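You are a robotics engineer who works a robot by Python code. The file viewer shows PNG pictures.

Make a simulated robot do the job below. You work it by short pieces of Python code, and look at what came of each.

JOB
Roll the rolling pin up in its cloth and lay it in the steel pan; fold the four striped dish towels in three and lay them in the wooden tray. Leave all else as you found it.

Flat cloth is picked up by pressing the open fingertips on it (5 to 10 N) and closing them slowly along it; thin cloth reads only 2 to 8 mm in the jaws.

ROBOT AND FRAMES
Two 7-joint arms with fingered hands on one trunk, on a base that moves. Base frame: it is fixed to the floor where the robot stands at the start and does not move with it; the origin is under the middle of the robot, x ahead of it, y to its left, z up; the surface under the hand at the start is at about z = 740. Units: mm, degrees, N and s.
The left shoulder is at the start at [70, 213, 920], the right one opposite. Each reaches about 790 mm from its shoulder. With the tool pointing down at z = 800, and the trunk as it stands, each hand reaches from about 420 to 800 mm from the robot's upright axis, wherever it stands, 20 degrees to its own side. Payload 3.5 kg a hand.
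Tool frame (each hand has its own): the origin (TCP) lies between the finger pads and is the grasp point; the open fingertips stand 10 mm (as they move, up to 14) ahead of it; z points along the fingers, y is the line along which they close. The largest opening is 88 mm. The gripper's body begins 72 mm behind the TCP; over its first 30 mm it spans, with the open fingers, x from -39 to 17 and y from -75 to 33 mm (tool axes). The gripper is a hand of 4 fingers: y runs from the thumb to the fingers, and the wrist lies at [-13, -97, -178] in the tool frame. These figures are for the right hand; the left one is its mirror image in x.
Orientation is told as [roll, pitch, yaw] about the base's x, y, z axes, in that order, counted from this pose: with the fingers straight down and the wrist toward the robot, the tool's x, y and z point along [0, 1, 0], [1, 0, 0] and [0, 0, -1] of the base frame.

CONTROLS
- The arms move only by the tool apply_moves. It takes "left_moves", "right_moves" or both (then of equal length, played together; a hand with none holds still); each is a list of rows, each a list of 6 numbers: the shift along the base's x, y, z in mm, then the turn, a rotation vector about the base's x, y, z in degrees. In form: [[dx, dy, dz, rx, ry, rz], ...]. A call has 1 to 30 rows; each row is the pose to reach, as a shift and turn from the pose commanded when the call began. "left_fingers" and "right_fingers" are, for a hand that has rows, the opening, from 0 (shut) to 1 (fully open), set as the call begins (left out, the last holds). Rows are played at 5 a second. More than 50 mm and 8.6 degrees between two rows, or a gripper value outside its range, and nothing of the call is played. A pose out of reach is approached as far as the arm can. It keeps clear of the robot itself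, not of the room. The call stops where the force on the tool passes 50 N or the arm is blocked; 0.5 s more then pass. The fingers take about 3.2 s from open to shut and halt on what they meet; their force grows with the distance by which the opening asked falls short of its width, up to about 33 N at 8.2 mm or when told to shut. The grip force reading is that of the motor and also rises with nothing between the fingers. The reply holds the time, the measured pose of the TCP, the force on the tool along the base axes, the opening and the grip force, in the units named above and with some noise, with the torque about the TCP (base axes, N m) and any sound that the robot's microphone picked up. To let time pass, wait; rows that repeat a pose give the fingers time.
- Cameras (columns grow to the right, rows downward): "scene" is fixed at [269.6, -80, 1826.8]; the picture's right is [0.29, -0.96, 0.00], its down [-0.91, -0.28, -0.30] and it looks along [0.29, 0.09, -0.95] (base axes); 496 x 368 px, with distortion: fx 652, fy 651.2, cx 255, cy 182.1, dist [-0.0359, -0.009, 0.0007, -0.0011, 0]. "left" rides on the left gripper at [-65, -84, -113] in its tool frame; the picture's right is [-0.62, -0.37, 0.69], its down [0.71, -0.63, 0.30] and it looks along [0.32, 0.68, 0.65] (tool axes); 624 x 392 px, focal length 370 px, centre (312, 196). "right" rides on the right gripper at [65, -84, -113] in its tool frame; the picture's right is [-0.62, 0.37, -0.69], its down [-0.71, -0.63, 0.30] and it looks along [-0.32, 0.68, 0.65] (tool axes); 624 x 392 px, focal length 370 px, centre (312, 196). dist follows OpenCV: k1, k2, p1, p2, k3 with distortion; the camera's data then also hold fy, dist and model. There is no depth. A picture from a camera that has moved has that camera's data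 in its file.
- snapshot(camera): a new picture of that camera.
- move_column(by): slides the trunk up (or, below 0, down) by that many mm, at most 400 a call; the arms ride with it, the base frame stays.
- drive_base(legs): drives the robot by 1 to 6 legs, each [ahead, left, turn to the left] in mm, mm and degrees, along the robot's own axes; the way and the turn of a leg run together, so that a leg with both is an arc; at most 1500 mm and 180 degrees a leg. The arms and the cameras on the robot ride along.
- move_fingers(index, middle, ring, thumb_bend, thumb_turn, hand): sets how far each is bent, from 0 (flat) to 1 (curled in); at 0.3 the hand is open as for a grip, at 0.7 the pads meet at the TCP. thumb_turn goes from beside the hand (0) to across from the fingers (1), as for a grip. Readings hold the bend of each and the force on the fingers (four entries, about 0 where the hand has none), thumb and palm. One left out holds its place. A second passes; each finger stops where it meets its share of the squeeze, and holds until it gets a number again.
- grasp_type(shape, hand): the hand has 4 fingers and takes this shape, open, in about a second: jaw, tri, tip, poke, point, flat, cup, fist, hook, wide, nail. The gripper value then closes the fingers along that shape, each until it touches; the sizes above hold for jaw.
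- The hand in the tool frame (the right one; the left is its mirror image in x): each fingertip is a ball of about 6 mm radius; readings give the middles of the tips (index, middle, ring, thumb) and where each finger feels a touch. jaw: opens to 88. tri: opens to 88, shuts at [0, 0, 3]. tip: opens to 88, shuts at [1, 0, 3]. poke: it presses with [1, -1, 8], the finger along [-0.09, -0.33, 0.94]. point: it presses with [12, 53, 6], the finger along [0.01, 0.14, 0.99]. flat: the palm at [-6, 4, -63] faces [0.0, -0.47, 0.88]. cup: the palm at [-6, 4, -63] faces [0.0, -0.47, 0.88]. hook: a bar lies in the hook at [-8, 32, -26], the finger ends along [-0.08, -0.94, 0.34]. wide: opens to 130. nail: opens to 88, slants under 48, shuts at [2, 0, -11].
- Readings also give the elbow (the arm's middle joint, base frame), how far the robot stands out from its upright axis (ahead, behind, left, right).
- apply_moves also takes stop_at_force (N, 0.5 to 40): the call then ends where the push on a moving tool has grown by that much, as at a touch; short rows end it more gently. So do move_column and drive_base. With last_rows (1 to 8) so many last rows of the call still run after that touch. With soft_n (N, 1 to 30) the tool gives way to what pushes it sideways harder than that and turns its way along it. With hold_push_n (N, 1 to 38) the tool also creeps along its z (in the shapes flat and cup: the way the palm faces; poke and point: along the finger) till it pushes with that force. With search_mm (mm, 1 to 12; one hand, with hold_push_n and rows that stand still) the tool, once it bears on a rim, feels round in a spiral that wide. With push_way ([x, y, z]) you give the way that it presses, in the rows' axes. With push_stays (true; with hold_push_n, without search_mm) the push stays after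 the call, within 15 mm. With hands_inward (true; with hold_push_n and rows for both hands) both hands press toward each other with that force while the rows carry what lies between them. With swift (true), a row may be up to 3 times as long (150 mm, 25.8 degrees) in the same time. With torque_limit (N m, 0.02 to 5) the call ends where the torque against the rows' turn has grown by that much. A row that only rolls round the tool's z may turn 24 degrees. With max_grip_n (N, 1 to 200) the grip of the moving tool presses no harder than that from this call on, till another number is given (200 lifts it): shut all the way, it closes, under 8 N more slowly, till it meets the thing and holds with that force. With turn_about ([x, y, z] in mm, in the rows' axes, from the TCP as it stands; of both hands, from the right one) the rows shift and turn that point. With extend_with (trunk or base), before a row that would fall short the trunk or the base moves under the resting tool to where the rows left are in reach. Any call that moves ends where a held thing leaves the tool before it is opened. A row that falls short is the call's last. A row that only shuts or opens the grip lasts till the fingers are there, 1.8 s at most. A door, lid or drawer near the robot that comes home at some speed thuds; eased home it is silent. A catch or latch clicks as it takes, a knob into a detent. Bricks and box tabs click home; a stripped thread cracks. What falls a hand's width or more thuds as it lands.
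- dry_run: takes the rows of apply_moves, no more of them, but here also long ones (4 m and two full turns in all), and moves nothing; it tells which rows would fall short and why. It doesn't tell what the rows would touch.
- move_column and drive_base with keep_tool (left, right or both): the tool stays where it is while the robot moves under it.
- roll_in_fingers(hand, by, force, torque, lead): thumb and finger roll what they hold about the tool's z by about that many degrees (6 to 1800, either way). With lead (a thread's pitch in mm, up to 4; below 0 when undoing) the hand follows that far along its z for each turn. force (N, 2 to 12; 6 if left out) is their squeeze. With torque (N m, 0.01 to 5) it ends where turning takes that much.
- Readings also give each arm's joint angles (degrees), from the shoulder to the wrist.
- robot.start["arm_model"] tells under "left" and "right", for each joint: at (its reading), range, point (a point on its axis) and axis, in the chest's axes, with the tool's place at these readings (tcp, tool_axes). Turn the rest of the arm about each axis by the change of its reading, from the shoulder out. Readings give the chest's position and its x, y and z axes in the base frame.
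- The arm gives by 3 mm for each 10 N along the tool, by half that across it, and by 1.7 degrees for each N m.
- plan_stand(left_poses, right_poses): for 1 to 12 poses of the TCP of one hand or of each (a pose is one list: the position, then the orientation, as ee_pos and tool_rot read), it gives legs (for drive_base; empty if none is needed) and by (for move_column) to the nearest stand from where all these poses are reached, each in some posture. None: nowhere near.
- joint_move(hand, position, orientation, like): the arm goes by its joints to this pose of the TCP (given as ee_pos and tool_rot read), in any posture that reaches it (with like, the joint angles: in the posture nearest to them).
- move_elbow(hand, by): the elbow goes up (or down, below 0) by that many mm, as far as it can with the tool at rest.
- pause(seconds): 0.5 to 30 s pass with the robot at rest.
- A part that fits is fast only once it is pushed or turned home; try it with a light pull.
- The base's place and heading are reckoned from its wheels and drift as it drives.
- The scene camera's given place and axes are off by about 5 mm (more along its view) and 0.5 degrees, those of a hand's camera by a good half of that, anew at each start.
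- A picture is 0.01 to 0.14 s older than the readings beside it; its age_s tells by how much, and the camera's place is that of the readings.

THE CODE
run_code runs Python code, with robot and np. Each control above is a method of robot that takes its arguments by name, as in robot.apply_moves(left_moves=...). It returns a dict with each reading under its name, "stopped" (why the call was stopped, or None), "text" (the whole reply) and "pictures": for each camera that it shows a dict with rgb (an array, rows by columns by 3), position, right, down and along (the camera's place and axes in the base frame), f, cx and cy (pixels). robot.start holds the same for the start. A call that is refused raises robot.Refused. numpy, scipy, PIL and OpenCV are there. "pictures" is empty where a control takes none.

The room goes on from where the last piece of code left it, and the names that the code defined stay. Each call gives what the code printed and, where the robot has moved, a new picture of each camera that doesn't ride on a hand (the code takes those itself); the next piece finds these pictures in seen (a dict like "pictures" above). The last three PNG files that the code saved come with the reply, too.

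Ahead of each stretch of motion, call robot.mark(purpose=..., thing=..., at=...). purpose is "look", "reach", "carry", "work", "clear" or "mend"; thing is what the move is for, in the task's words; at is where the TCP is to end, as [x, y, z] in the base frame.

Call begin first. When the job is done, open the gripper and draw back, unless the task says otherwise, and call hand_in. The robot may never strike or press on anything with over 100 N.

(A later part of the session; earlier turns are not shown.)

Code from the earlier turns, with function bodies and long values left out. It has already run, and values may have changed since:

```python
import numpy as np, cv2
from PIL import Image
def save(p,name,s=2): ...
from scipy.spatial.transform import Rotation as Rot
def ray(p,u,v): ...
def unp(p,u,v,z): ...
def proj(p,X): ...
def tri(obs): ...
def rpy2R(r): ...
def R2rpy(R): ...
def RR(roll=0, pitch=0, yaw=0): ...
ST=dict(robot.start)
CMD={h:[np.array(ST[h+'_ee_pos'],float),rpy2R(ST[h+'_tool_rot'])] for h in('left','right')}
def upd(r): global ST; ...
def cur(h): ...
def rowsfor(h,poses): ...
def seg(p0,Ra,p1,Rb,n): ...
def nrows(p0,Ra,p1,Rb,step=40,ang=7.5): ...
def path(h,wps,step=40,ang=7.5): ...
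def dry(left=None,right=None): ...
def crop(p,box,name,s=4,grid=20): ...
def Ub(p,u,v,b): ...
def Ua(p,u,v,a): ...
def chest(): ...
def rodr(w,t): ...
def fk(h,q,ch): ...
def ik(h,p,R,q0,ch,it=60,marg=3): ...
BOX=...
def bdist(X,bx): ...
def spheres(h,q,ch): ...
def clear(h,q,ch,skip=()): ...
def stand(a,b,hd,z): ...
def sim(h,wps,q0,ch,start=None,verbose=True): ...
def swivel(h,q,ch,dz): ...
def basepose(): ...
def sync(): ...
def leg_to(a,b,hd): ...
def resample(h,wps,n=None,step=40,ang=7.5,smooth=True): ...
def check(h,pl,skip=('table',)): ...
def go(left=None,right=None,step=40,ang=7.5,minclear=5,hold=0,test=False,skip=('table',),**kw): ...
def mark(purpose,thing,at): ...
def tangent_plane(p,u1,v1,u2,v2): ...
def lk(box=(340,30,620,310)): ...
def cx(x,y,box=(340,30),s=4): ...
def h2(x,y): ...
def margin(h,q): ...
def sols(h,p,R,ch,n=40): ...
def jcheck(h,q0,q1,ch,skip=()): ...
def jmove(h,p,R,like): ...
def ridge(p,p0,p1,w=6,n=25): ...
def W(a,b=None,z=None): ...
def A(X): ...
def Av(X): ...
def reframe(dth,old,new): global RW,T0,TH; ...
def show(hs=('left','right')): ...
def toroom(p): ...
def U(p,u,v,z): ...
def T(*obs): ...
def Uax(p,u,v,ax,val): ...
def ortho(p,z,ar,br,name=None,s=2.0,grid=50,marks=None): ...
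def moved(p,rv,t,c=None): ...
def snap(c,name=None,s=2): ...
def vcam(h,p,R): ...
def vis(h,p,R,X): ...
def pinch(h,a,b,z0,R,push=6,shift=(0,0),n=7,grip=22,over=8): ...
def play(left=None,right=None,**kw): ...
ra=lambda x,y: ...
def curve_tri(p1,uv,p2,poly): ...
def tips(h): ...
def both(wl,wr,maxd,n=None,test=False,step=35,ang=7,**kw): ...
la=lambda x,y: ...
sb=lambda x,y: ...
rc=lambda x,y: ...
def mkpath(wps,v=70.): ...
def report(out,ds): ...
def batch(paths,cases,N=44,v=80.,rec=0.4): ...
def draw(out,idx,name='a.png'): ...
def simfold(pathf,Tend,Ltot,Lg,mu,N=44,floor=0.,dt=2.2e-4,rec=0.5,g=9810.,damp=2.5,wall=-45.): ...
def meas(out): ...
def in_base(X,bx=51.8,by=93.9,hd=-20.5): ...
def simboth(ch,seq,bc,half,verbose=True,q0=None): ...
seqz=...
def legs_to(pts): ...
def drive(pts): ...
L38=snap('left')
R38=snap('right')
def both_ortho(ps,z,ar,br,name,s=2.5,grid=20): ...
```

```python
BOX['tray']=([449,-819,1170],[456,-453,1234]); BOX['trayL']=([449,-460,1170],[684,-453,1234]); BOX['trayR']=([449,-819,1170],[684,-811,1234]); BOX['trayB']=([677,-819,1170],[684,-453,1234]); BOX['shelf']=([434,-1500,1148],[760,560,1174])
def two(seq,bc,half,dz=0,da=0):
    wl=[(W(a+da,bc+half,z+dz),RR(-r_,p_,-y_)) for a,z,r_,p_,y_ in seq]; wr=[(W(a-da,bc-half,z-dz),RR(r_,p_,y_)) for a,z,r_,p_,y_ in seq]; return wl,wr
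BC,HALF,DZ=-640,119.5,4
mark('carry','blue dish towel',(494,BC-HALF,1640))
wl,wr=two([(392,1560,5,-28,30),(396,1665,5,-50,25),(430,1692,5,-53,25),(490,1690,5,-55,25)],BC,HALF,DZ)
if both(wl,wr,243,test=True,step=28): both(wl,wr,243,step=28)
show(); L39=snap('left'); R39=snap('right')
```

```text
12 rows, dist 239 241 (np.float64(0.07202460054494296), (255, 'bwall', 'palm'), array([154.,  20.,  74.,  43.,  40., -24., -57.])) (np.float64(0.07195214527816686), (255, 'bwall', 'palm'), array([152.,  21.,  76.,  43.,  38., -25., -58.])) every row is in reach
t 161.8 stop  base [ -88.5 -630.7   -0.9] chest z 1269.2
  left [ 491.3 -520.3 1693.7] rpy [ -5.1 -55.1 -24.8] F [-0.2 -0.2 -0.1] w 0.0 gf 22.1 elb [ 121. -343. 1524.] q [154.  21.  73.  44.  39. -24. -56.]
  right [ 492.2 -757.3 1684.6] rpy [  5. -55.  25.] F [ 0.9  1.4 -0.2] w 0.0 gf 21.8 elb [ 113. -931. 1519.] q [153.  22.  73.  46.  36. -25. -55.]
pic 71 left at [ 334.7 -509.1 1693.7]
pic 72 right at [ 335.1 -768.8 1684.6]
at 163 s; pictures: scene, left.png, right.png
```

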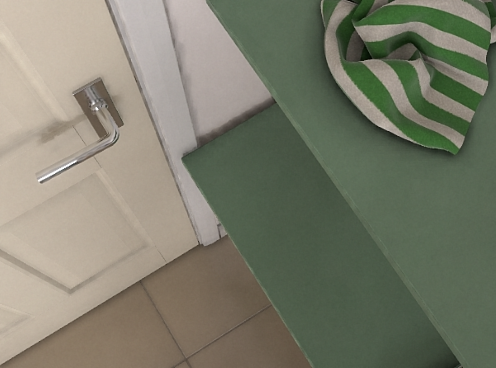

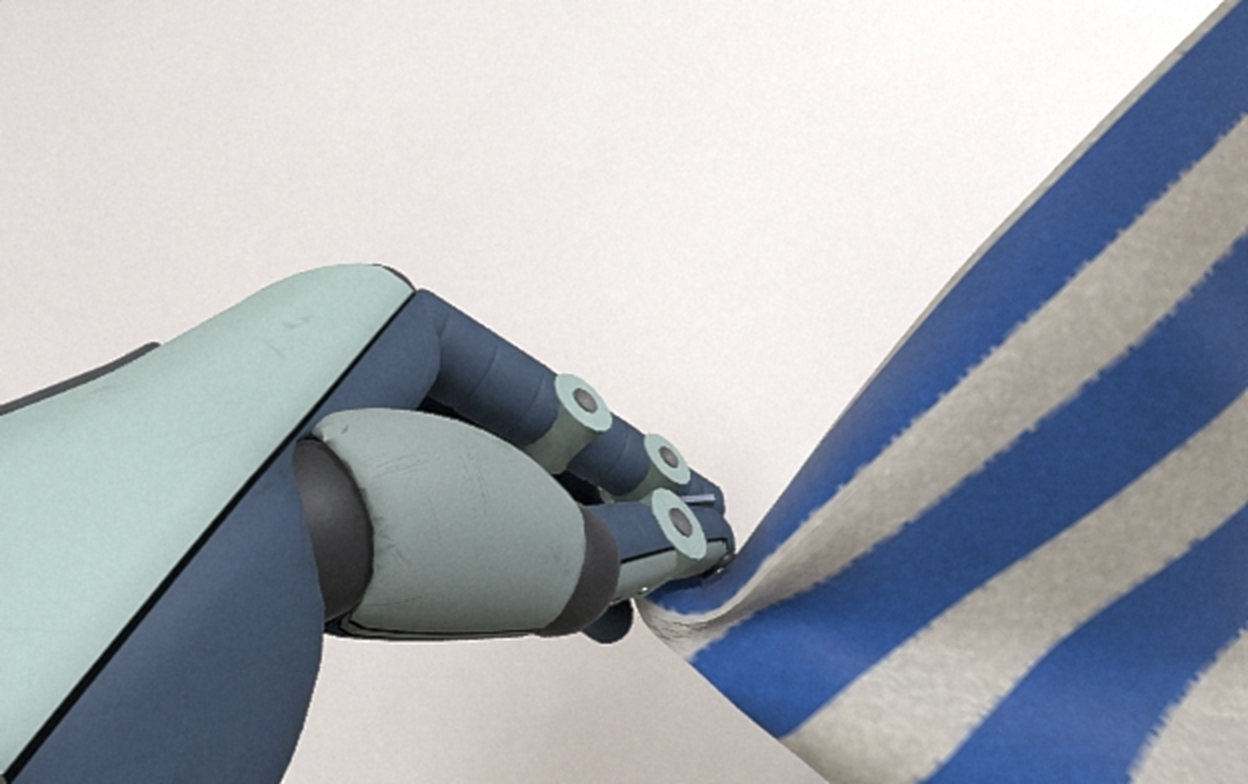

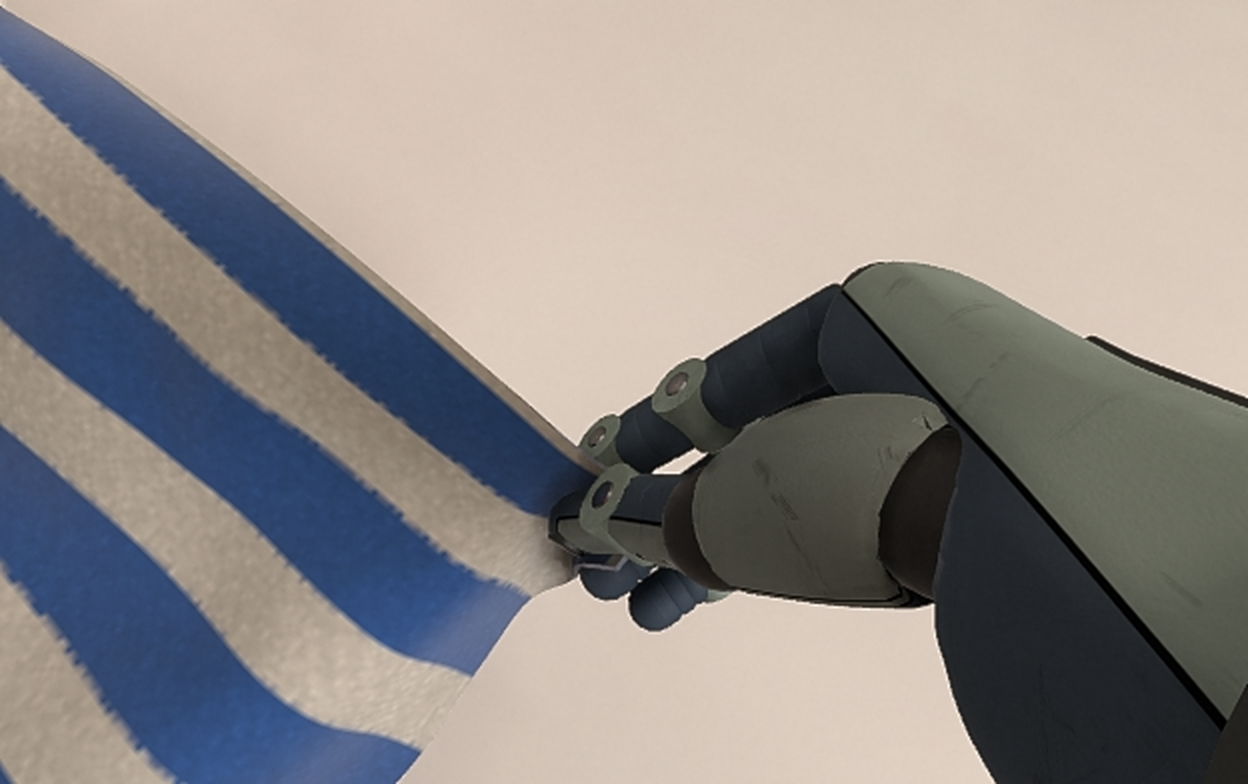

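```python
mark('work','blue dish towel, fold in three',(535,BC-HALF,1386))
wl,wr=two([(486,1630,5,-50,25),(496,1618,5,-49,25),(559,1568,5,-46,25),(630,1506,5,-46,25),(633,1471,5,-38,25),(580,1425,5,-16,30),(535,1386,4,-2,35)],BC,HALF,DZ)
if both(wl,wr,243,test=True,step=16): both(wl,wr,243,step=16)
show(); L40=snap('left'); R40=snap('right'); both_ortho([L40,R40],1182,(420,730),(-860,-400),'a.png',s=2.2)
```

```text
26 rows, dist 239 239 (np.float64(0.2975785702975637), (102, 'bwall', 'palm'), array([138.,   6.,  42.,  36.,  47., -64., -64.])) (np.float64(0.29630037792935904), (102, 'bwall', 'palm'), array([137.,   6.,  41.,  36.,  43., -65., -63.])) every row is in reach
t 170.3 stop  base [ -88.5 -630.7   -0.9] chest z 1268.1
  left [ 534.3 -520.2 1390.6] rpy [ -4.2  -1.9 -34.9] F [ 0.4  0.1 -0.3] w 0.0 gf 22.2 elb [ 198. -409. 1477.] q [139.   7.  42.  37.  47. -64. -63.]
  right [ 534.  -756.6 1381.3] rpy [ 4.  -2.  34.9] F [ 0.   0.1 -0.3] w 0.0 gf 21.4 elb [ 194. -861. 1471.] q [137.   6.  42.  36.  45. -64. -63.]
pic 73 left at [ 430.1 -516.6 1505.7]
pic 74 right at [ 429.  -760.3 1496.2]
at 171 s; pictures: scene, left.png, right.png, a.png
```

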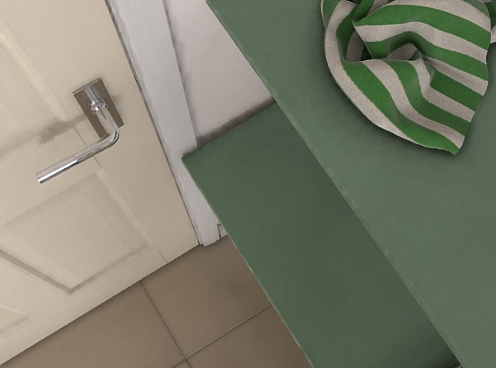

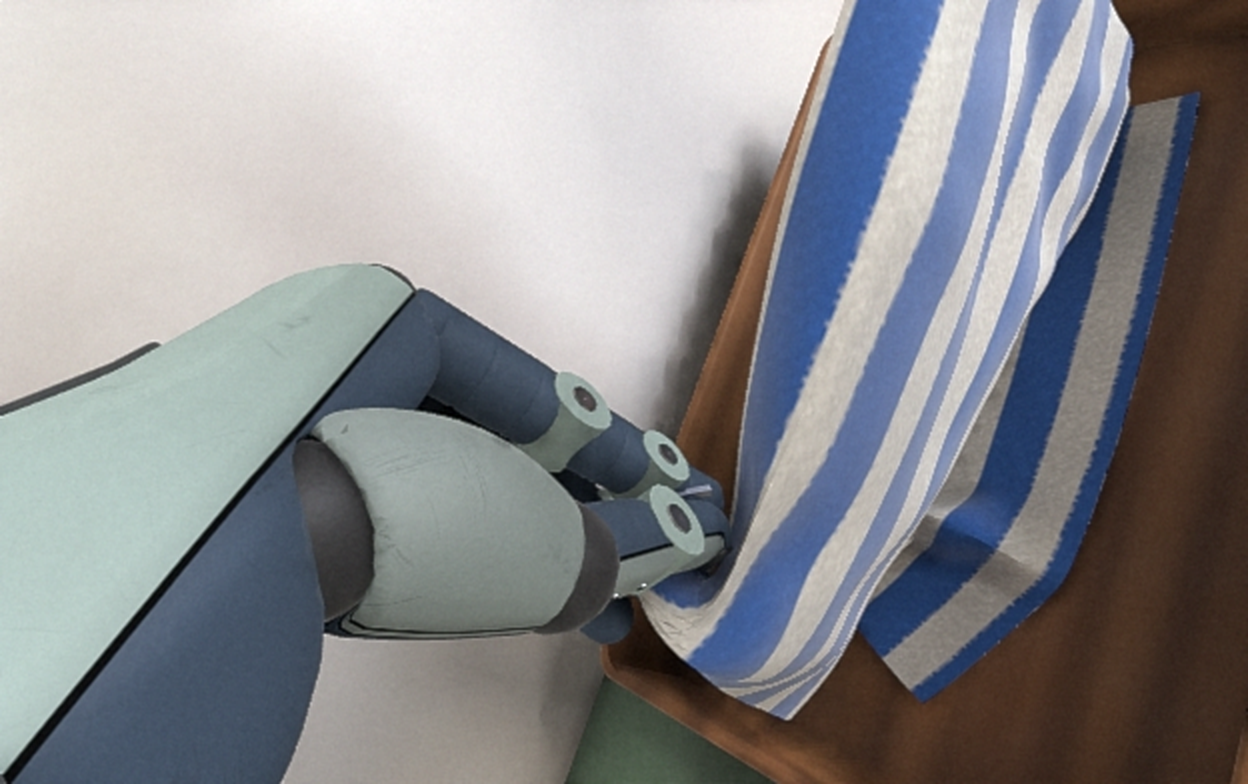

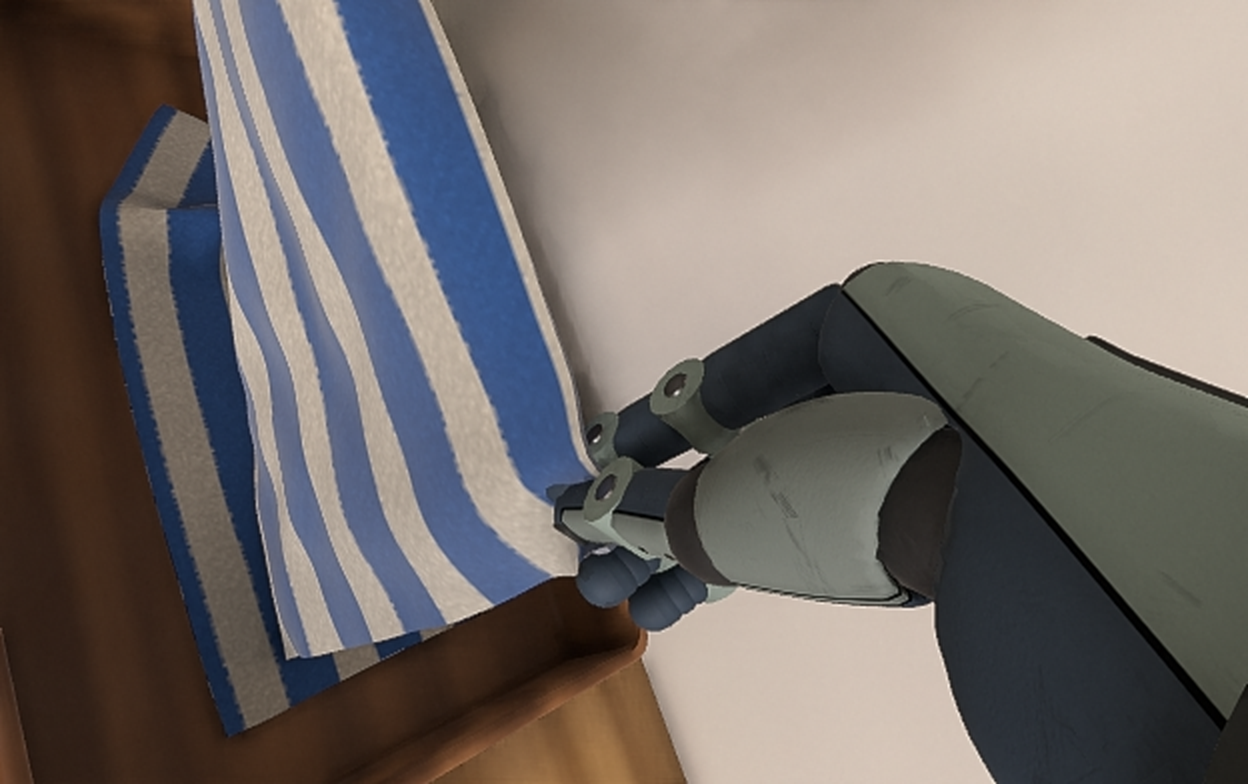

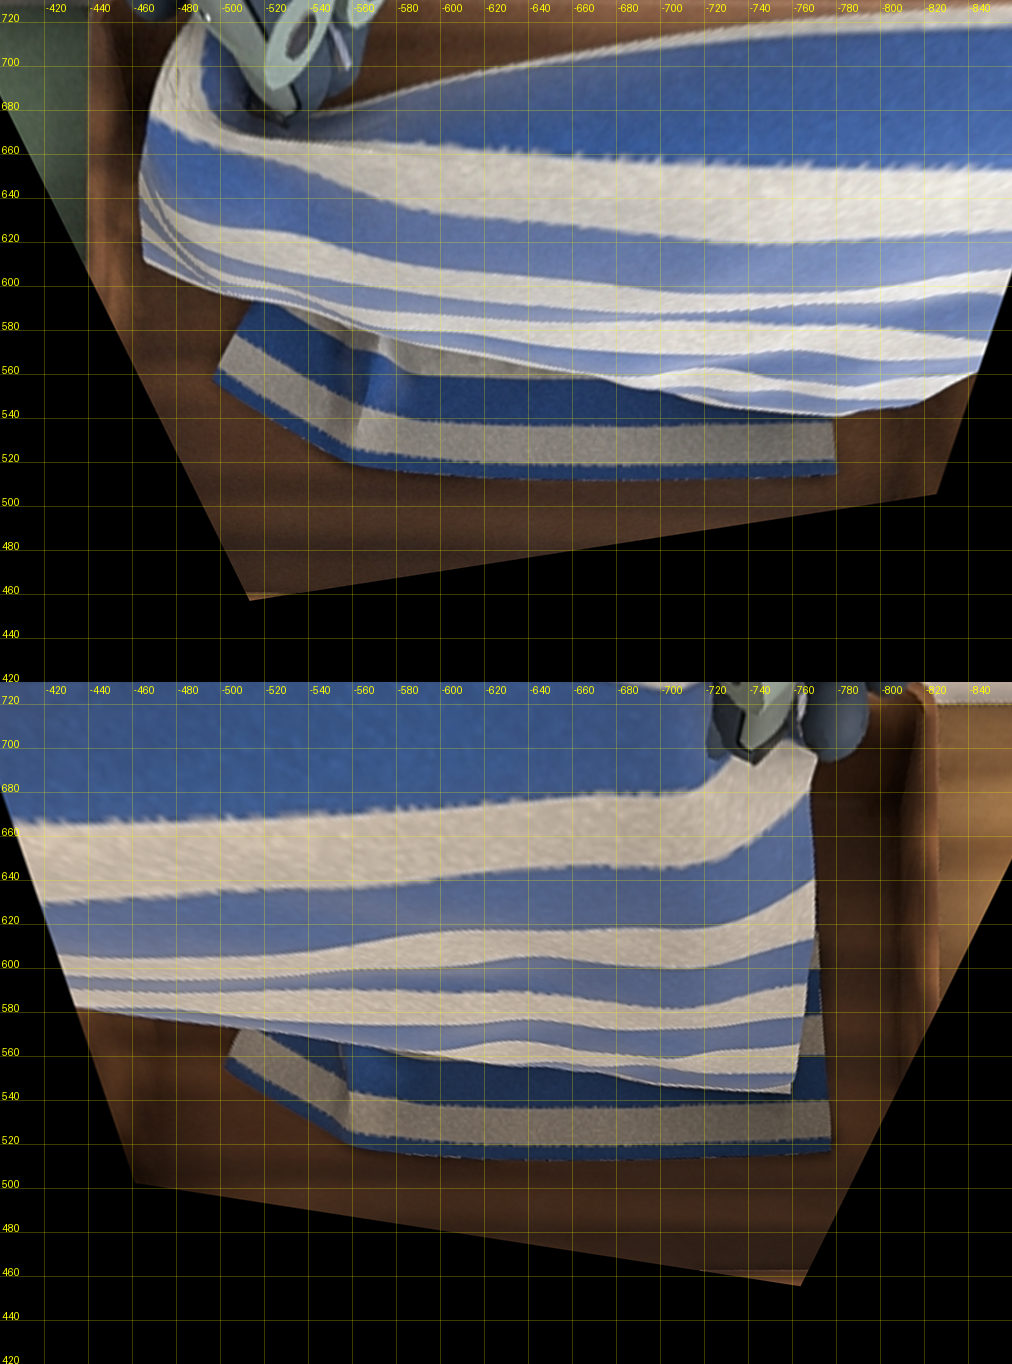

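```python
wl,wr=two([(524,1366,3,-2,35),(520,1338,3,-2,35)],BC,HALF,DZ,da=-9)
both(wl,wr,243,step=14)
wl,wr=two([(560,1315,2,-2,35)],BC,HALF,DZ-1,da=-6)
both(wl,wr,243,step=14)
show(); L41=snap('left'); R41=snap('right'); both_ortho([L41,R41],1185,(420,730),(-860,-400),'a.png',s=2.2)
```

```text
t 173.8 stop  base [ -88.5 -630.7   -0.9] chest z 1268.1
  left [ 554.2 -520.7 1316.7] rpy [ -2.1  -1.9 -34.9] F [ 0.6 -1.7  0. ] w 0.0 gf 22.1 elb [ 208. -371. 1460.] q [135.  15.  52.  52.  47. -45. -64.]
  right [ 567.5 -759.4 1311.4] rpy [ 2.3 -1.9 35.1] F [ 0.2  1.7 -0.5] w 0.0 gf 22.2 elb [ 213. -877. 1447.] q [131.  10.  47.  43.  42. -52. -65.]
pic 75 left at [ 445.7 -520.6 1430.8]
pic 76 right at [ 458.6 -760.  1424.5]
at 174 s; pictures: scene, left.png, right.png, a.png
```

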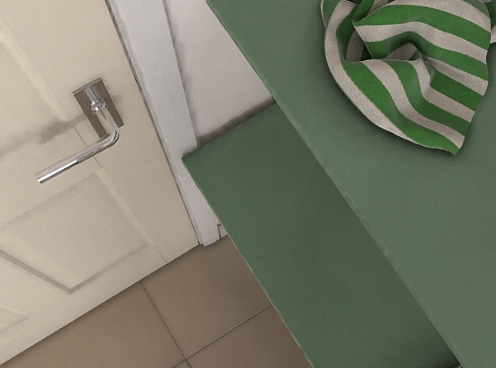

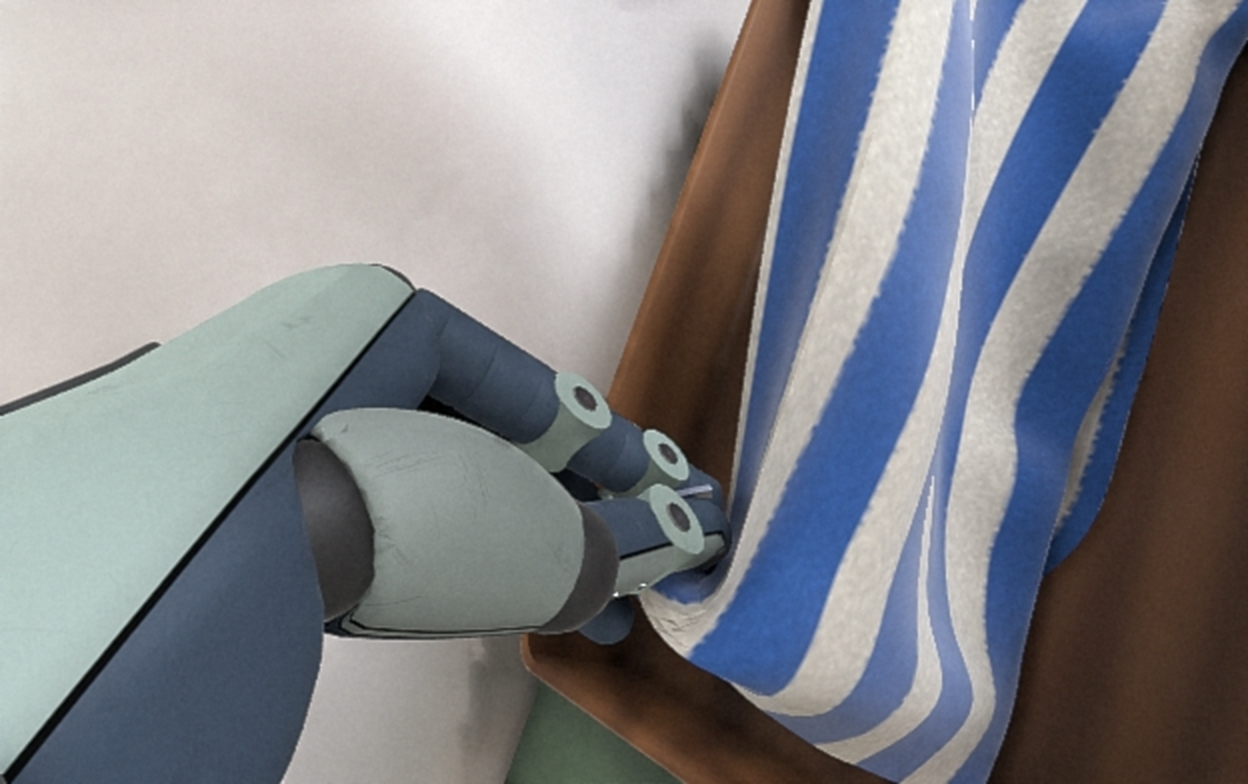

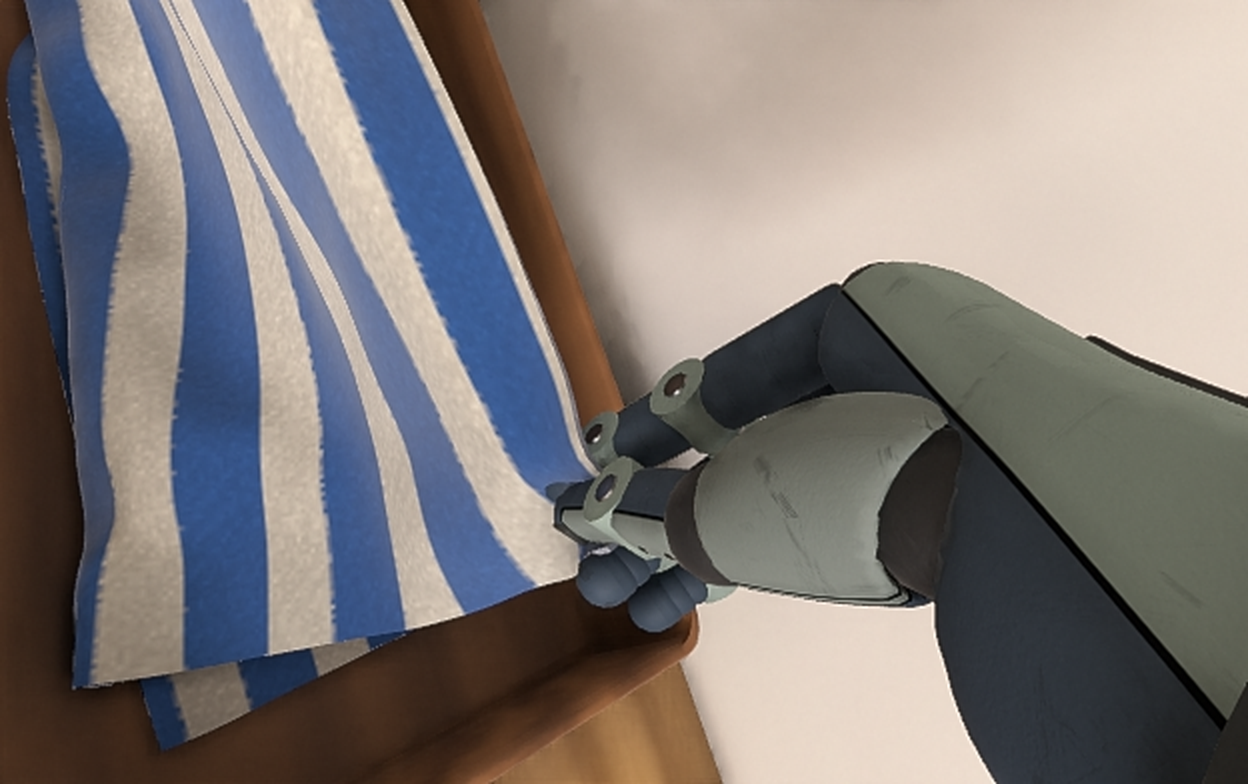

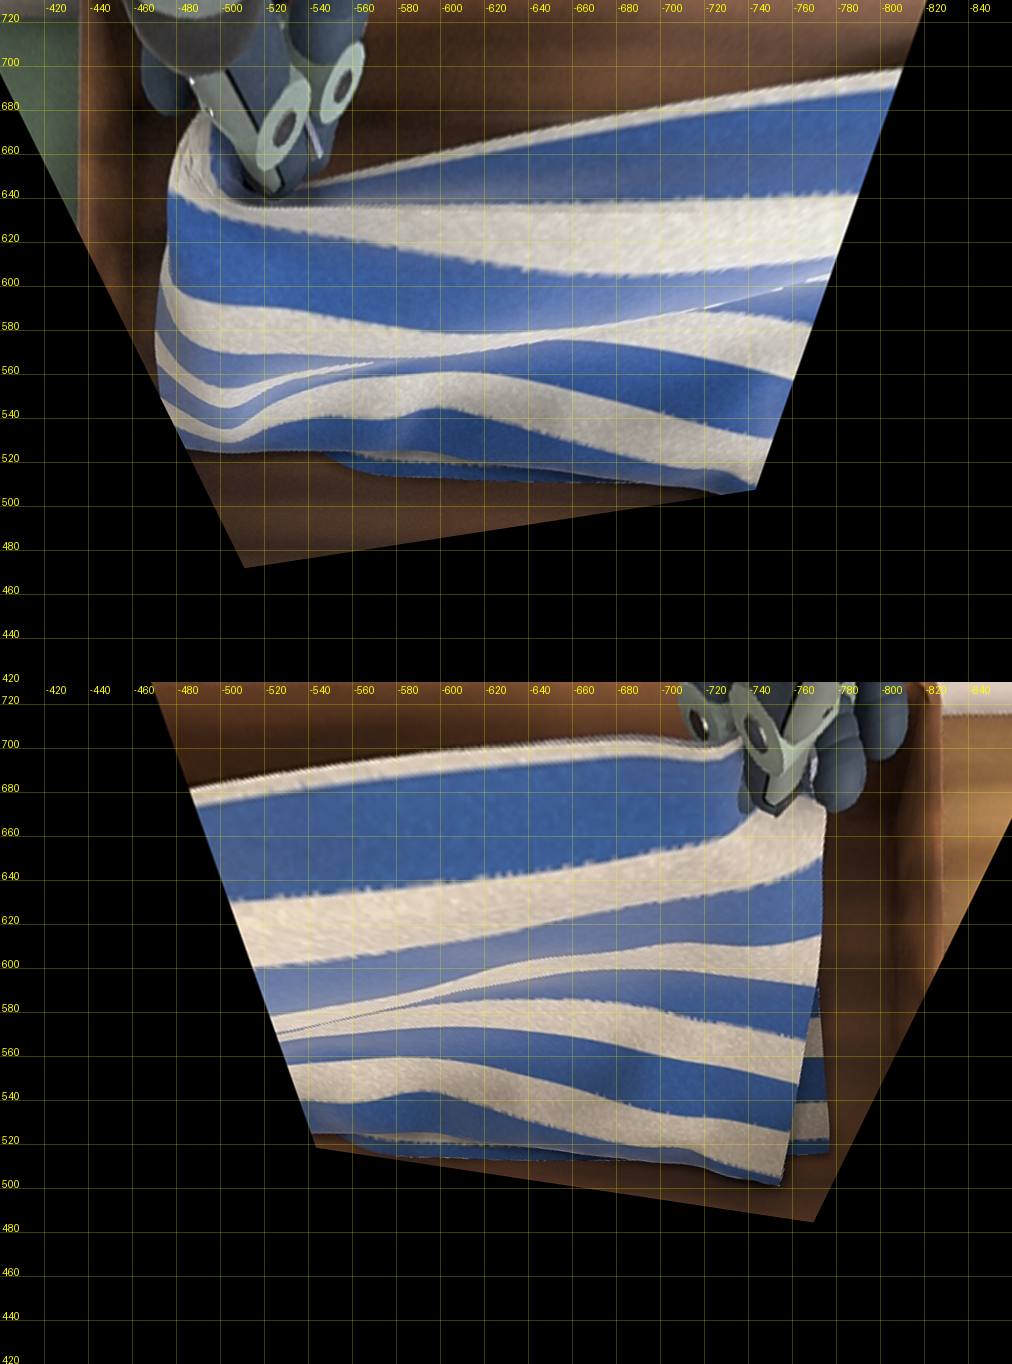

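```python
def rel(seq,e0=497,fl=1181): return [(a-e0,z-fl) for a,z in seq]
done=[(490,1640),(494,1630),(504,1618),(565,1568),(634,1506),(636,1471),(581,1425),(535,1386),(524,1366),(520,1338),(560,1315)]
cs=[(Lg_,mu_,0) for Lg_ in (15,22,30) for mu_ in (.4,.8)]
for Lp in (428,420):
    out=batch([rel(done)],cs); t,x,z=out[-1]; ds=Lp/44; print('Lp',Lp)
    for b,c in enumerate(cs):
        i1=x[b,:26].argmax(); i2=i1+x[b,i1:].argmin()
        print(c,'edge %.0f F1 %.0f F2 %.0f s2 %.0f h2 %.0f'%(497+x[b,0],497+x[b,i1],497+x[b,i2],446-i2*ds,z[b,i2]))
draw(out,[0,2,3,4])
print('loop corner',T((R41,*h2(75,686)),(R40,*h2(288,658)))[0], 'edge corner',T((R41,*h2(163,750)),(R40,*h2(230,738))),T((L40,*h2(1199,93)),(R40,*h2(230,738))),T((L40,*h2(922,703)),(R40,*h2(163,103))))
```

```text
Lp 428
(15, 0.4, 0) edge 504 F1 640 F2 506 s2 164 h2 7
(15, 0.8, 0) edge 502 F1 642 F2 507 s2 154 h2 15
(22, 0.4, 0) edge 498 F1 636 F2 502 s2 154 h2 14
(22, 0.8, 0) edge 498 F1 639 F2 504 s2 144 h2 22
(30, 0.4, 0) edge 497 F1 646 F2 516 s2 135 h2 27
(30, 0.8, 0) edge 497 F1 646 F2 516 s2 135 h2 26
Lp 420
(15, 0.4, 0) edge 520 F1 645 F2 505 s2 169 h2 6
(15, 0.8, 0) edge 521 F1 648 F2 507 s2 160 h2 13
(22, 0.4, 0) edge 516 F1 640 F2 500 s2 160 h2 17
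(22, 0.8, 0) edge 515 F1 642 F2 503 s2 160 h2 16
(30, 0.4, 0) edge 512 F1 647 F2 512 s2 141 h2 30
(30, 0.8, 0) edge 512 F1 648 F2 514 s2 141 h2 30
loop corner [ 461.8 -759.7 1406.5] edge corner (array([ 518.7, -777.8, 1177.9]), [array([0.7, 1.1]), array([-0.6, -0.8])]) (array([ 515.6, -778.1, 1184.3]), [array([-2., -0.]), array([-2.2,  0.9])]) (array([ 558.9, -495.6, 1175.4]), [array([1.3, 0.6]), array([ 1.3, -0. ])])
at 174 s; pictures: a.png
```

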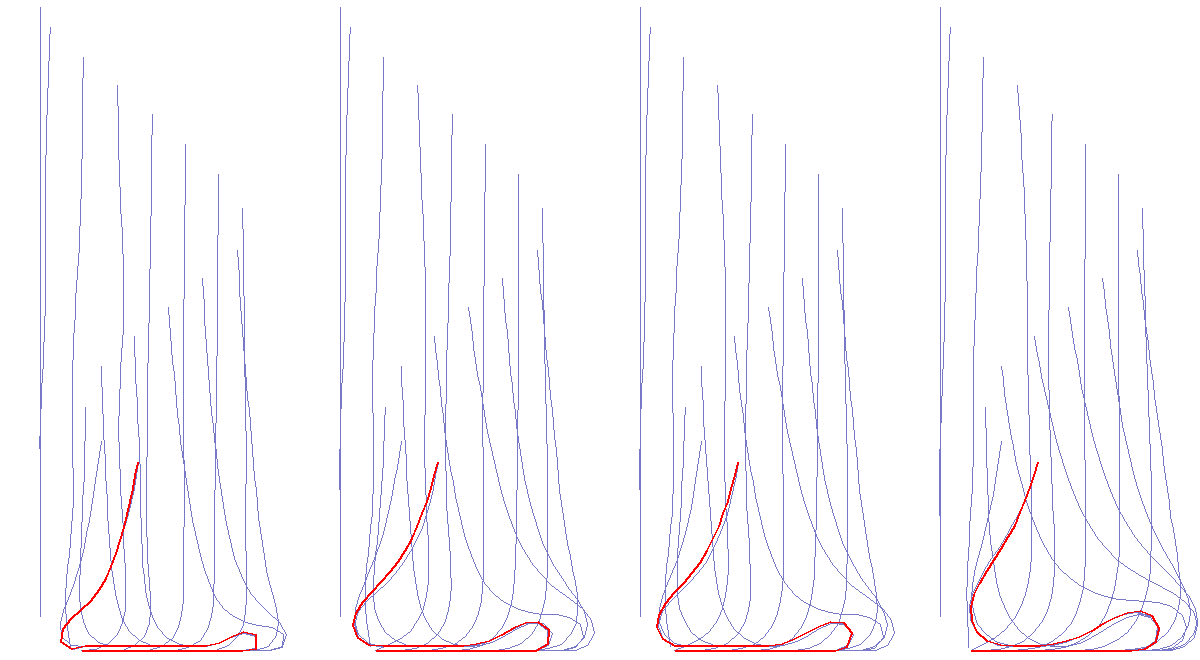

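```python
Lp=420
cs=[(15,.4,0),(18,.5,0),(22,.4,0),(18,.8,0),(18,.5,6),(18,.5,-6)]
def evalp(ps):
    out=batch([rel(p) for p in ps],cs); t,x,z=out[-1]; ds=Lp/44
    for k,p in enumerate(ps):
        o=[]
        for j in range(len(cs)):
            b=k*len(cs)+j; i1=x[b,:26].argmax(); i2=i1+x[b,i1:].argmin(); o.append((497+x[b,0],497+x[b,i1],497+x[b,i2],446-i2*ds))
        o=np.round(np.array(o)); print(k,'edge',o[:,0],'F1',o[:,1],'F2',o[:,2],'s2',o[:,3])
    return out
ps=[]
for xc,zc,xe,ze in [(640,1465,530,1365),(645,1455,535,1355),(650,1450,540,1350)]:
    ps.append([(482,1625),(492,1612),(555,1562),(xc,zc+40),(xc,zc),(xe,ze),(xe-5,ze-28),(570,1300),(610,1250),(626,1205)])
out=evalp(ps); draw(out,[1,7,13])
```

```text
0 edge [488. 487. 488. 486. 498. 484.] F1 [638. 640. 638. 639. 641. 637.] F2 [522. 521. 518. 522. 522. 524.] s2 [169. 169. 169. 169. 179. 169.]
1 edge [488. 487. 488. 486. 498. 484.] F1 [644. 645. 643. 647. 649. 646.] F2 [530. 529. 524. 529. 530. 530.] s2 [160. 160. 160. 160. 169. 160.]
2 edge [488. 487. 488. 486. 498. 484.] F1 [650. 649. 647. 648. 650. 651.] F2 [533. 533. 526. 534. 533. 533.] s2 [160. 160. 150. 160. 160. 150.]
at 174 s; pictures: a.png
```

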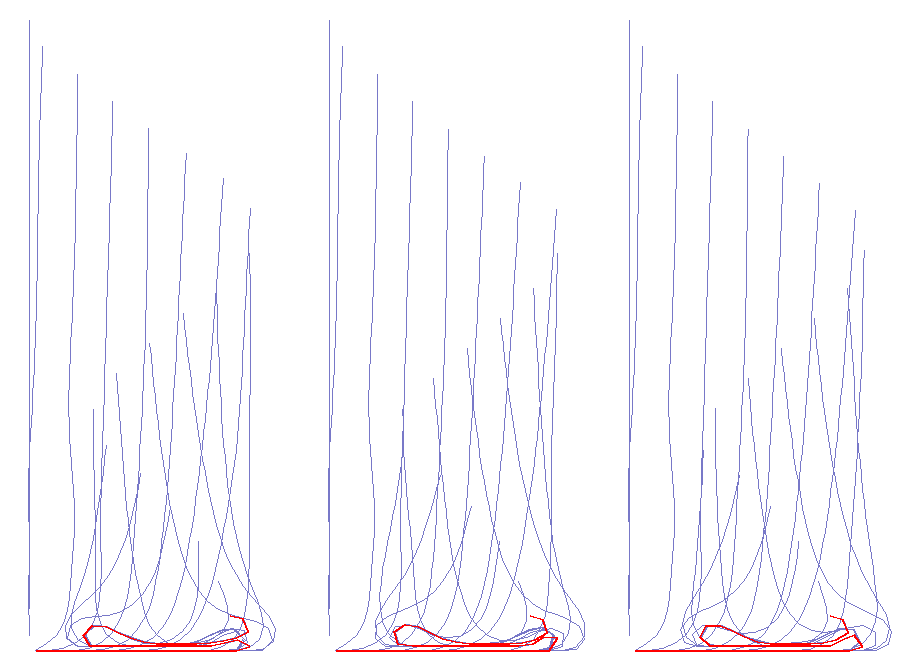

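```python
def evalp(ps,v=80.):
    out=batch([rel(p) for p in ps],cs,v=v); t,x,z=out[-1]; ds=Lp/44
    for k,p in enumerate(ps):
        o=[]
        for j in range(len(cs)):
            b=k*len(cs)+j; i1=x[b,:26].argmax(); i2=i1+x[b,i1:].argmin(); o.append((497+x[b,0],497+x[b,i1],497+x[b,i2],446-i2*ds,497+x[b,34:].max()))
        o=np.round(np.array(o)); print(k,'edge',o[:,0],'F1',o[:,1],'F2',o[:,2],'s2',o[:,3],'top',o[:,4])
    return out
ps=[]
for x0,sl,xe,ze,zl in [(500,.6,528,1360,1320),(500,.8,528,1360,1312),(500,.6,520,1355,1310),(500,.6,535,1365,1320)]:
    ps.append([(x0,1618),(x0,1604),(x0+45/sl,1559),(640,1500),(640,1462),(xe,ze),(xe-12,zl),(560,1285),(608,1240),(622,1200)])
out=evalp(ps); draw(out,[1,7,13,19])
```

```text
0 edge [504. 500. 499. 500. 501. 503.] F1 [647. 643. 642. 645. 643. 648.] F2 [516. 515. 517. 516. 516. 517.] s2 [160. 160. 160. 160. 169. 160.] top [631. 630. 630. 630. 632. 630.]
1 edge [502. 501. 501. 501. 502. 501.] F1 [645. 644. 644. 645. 644. 649.] F2 [516. 515. 515. 516. 516. 518.] s2 [160. 160. 160. 160. 169. 160.] top [631. 630. 630. 630. 632. 630.]
2 edge [504. 500. 499. 500. 501. 503.] F1 [647. 643. 643. 643. 643. 647.] F2 [515. 515. 518. 515. 516. 516.] s2 [160. 160. 160. 160. 169. 160.] top [631. 630. 631. 630. 632. 630.]
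3 edge [504. 500. 498. 500. 501. 503.] F1 [647. 643. 641. 646. 643. 650.] F2 [516. 516. 511. 517. 517. 519.] s2 [160. 160. 160. 160. 169. 160.] top [631. 630. 626. 631. 632. 630.]
at 174 s; pictures: a.png
```

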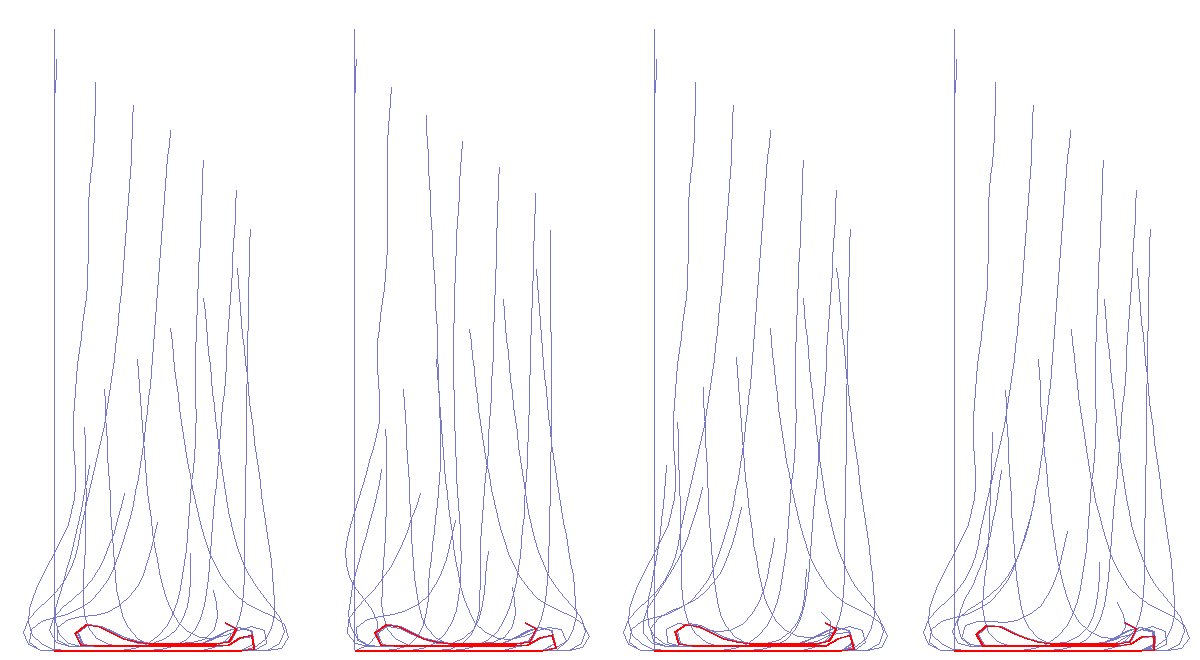

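```python
def two(seq,bc,half,dz=0,da=0,ly=None):
    wl=[(W(a+da,bc+half,z+dz),RR(-r_,p_,-y_ if ly is None else ly)) for a,z,r_,p_,y_ in seq]; wr=[(W(a-da,bc-half,z-dz),RR(r_,p_,y_)) for a,z,r_,p_,y_ in seq]; return wl,wr
mark('mend','blue dish towel, lay it again',(495,BC-HALF,1625))
wl,wr=two([(540,1345,3,-6,33),(550,1410,4,-18,30)],BC,HALF,DZ,-5,ly=-22)
w2=two([(575,1480,5,-32,25),(545,1570,5,-44,25),(497,1632,5,-50,25)],BC,HALF,DZ,-4,ly=3)
wl+=w2[0]; wr+=w2[1]
if both(wl,wr,243,test=True,step=26): both(wl,wr,243,step=26)
show(); L42=snap('left')
```

```text
16 rows, dist 239 239 (np.float64(0.03545593153877299), (147, 'trayL', 'palm'), array([162.,  14.,  63.,  60.,  56.,  -1., -36.])) (np.float64(0.008362091533641721), (138, 'trayR', 'palm'), array([152.,  28.,  72.,  58.,  36., -21., -53.])) every row is in reach
t 178.6 stop  base [ -88.5 -630.7   -0.9] chest z 1268.7
  left [ 491.5 -520.1 1636.8] rpy [ -5.3 -50.    3.3] F [ 0.1 -0.7 -0.2] w 0.0 gf 21.7 elb [  94. -375. 1542.] q [161.  14.  65.  60.  58.  -0. -37.]
  right [ 500.2 -759.7 1628.9] rpy [  5.2 -50.   24.9] F [ 0.9  2.3 -0.2] w 0.0 gf 22.3 elb [ 117. -959. 1505.] q [151.  28.  74.  57.  38. -20. -55.]
pic 77 left at [ 351.6 -582.8 1648.6]
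at 179 s; pictures: scene, left.png
```

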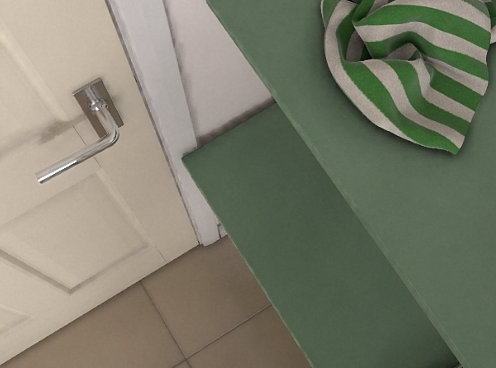

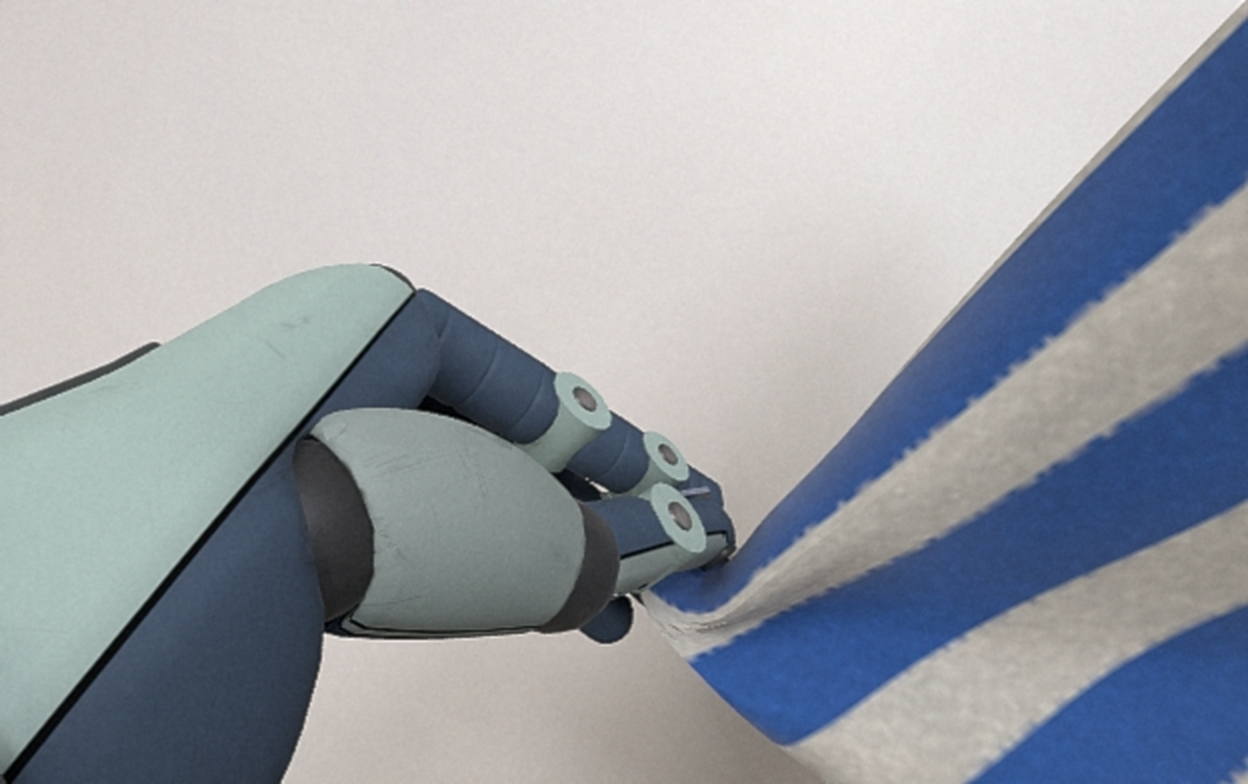

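```python
mark('work','blue dish towel, fold in three',(533,BC-HALF,1366))
wl,wr=two([(494,1604,5,-49,25),(568,1559,5,-47,25),(633,1500,5,-47,25),(637,1462,5,-38,25),(580,1408,5,-16,30),(533,1366,3,-2,35)],BC,HALF,DZ,-5,ly=0)
if both(wl,wr,243,test=True,step=15): both(wl,wr,243,step=15)
show(); L43=snap('left'); R43=snap('right'); both_ortho([L43,R43],1182,(420,730),(-860,-400),'a.png',s=2.2)
```

```text
26 rows, dist 239 239 (np.float64(0.25397062522206865), (118, 'bwall', 'palm'), array([140.,   6.,  57.,  48.,  72., -31., -44.])) (np.float64(0.2989974865853779), (94, 'bwall', 'palm'), array([136.,   8.,  45.,  40.,  46., -59., -65.])) every row is in reach
t 185.5 stop  base [ -88.5 -630.7   -0.9] chest z 1268.1
  left [ 528.  -519.7 1370.5] rpy [-2.9 -1.9  0. ] F [ 0.4  0.3 -0.1] w 0.0 gf 22.2 elb [ 184. -413. 1490.] q [142.   7.  56.  50.  71. -31. -42.]
  right [ 539.3 -760.6 1363.1] rpy [ 3.  -2.2 35.1] F [ 0.3  0.3 -0.2] w 0.0 gf 22.2 elb [ 192. -875. 1471.] q [137.   9.  46.  42.  45. -58. -64.]
pic 78 left at [ 440.6 -579.2 1484.3]
pic 79 right at [ 431.8 -762.6 1476.6]
at 186 s; pictures: scene, left.png, right.png, a.png
```

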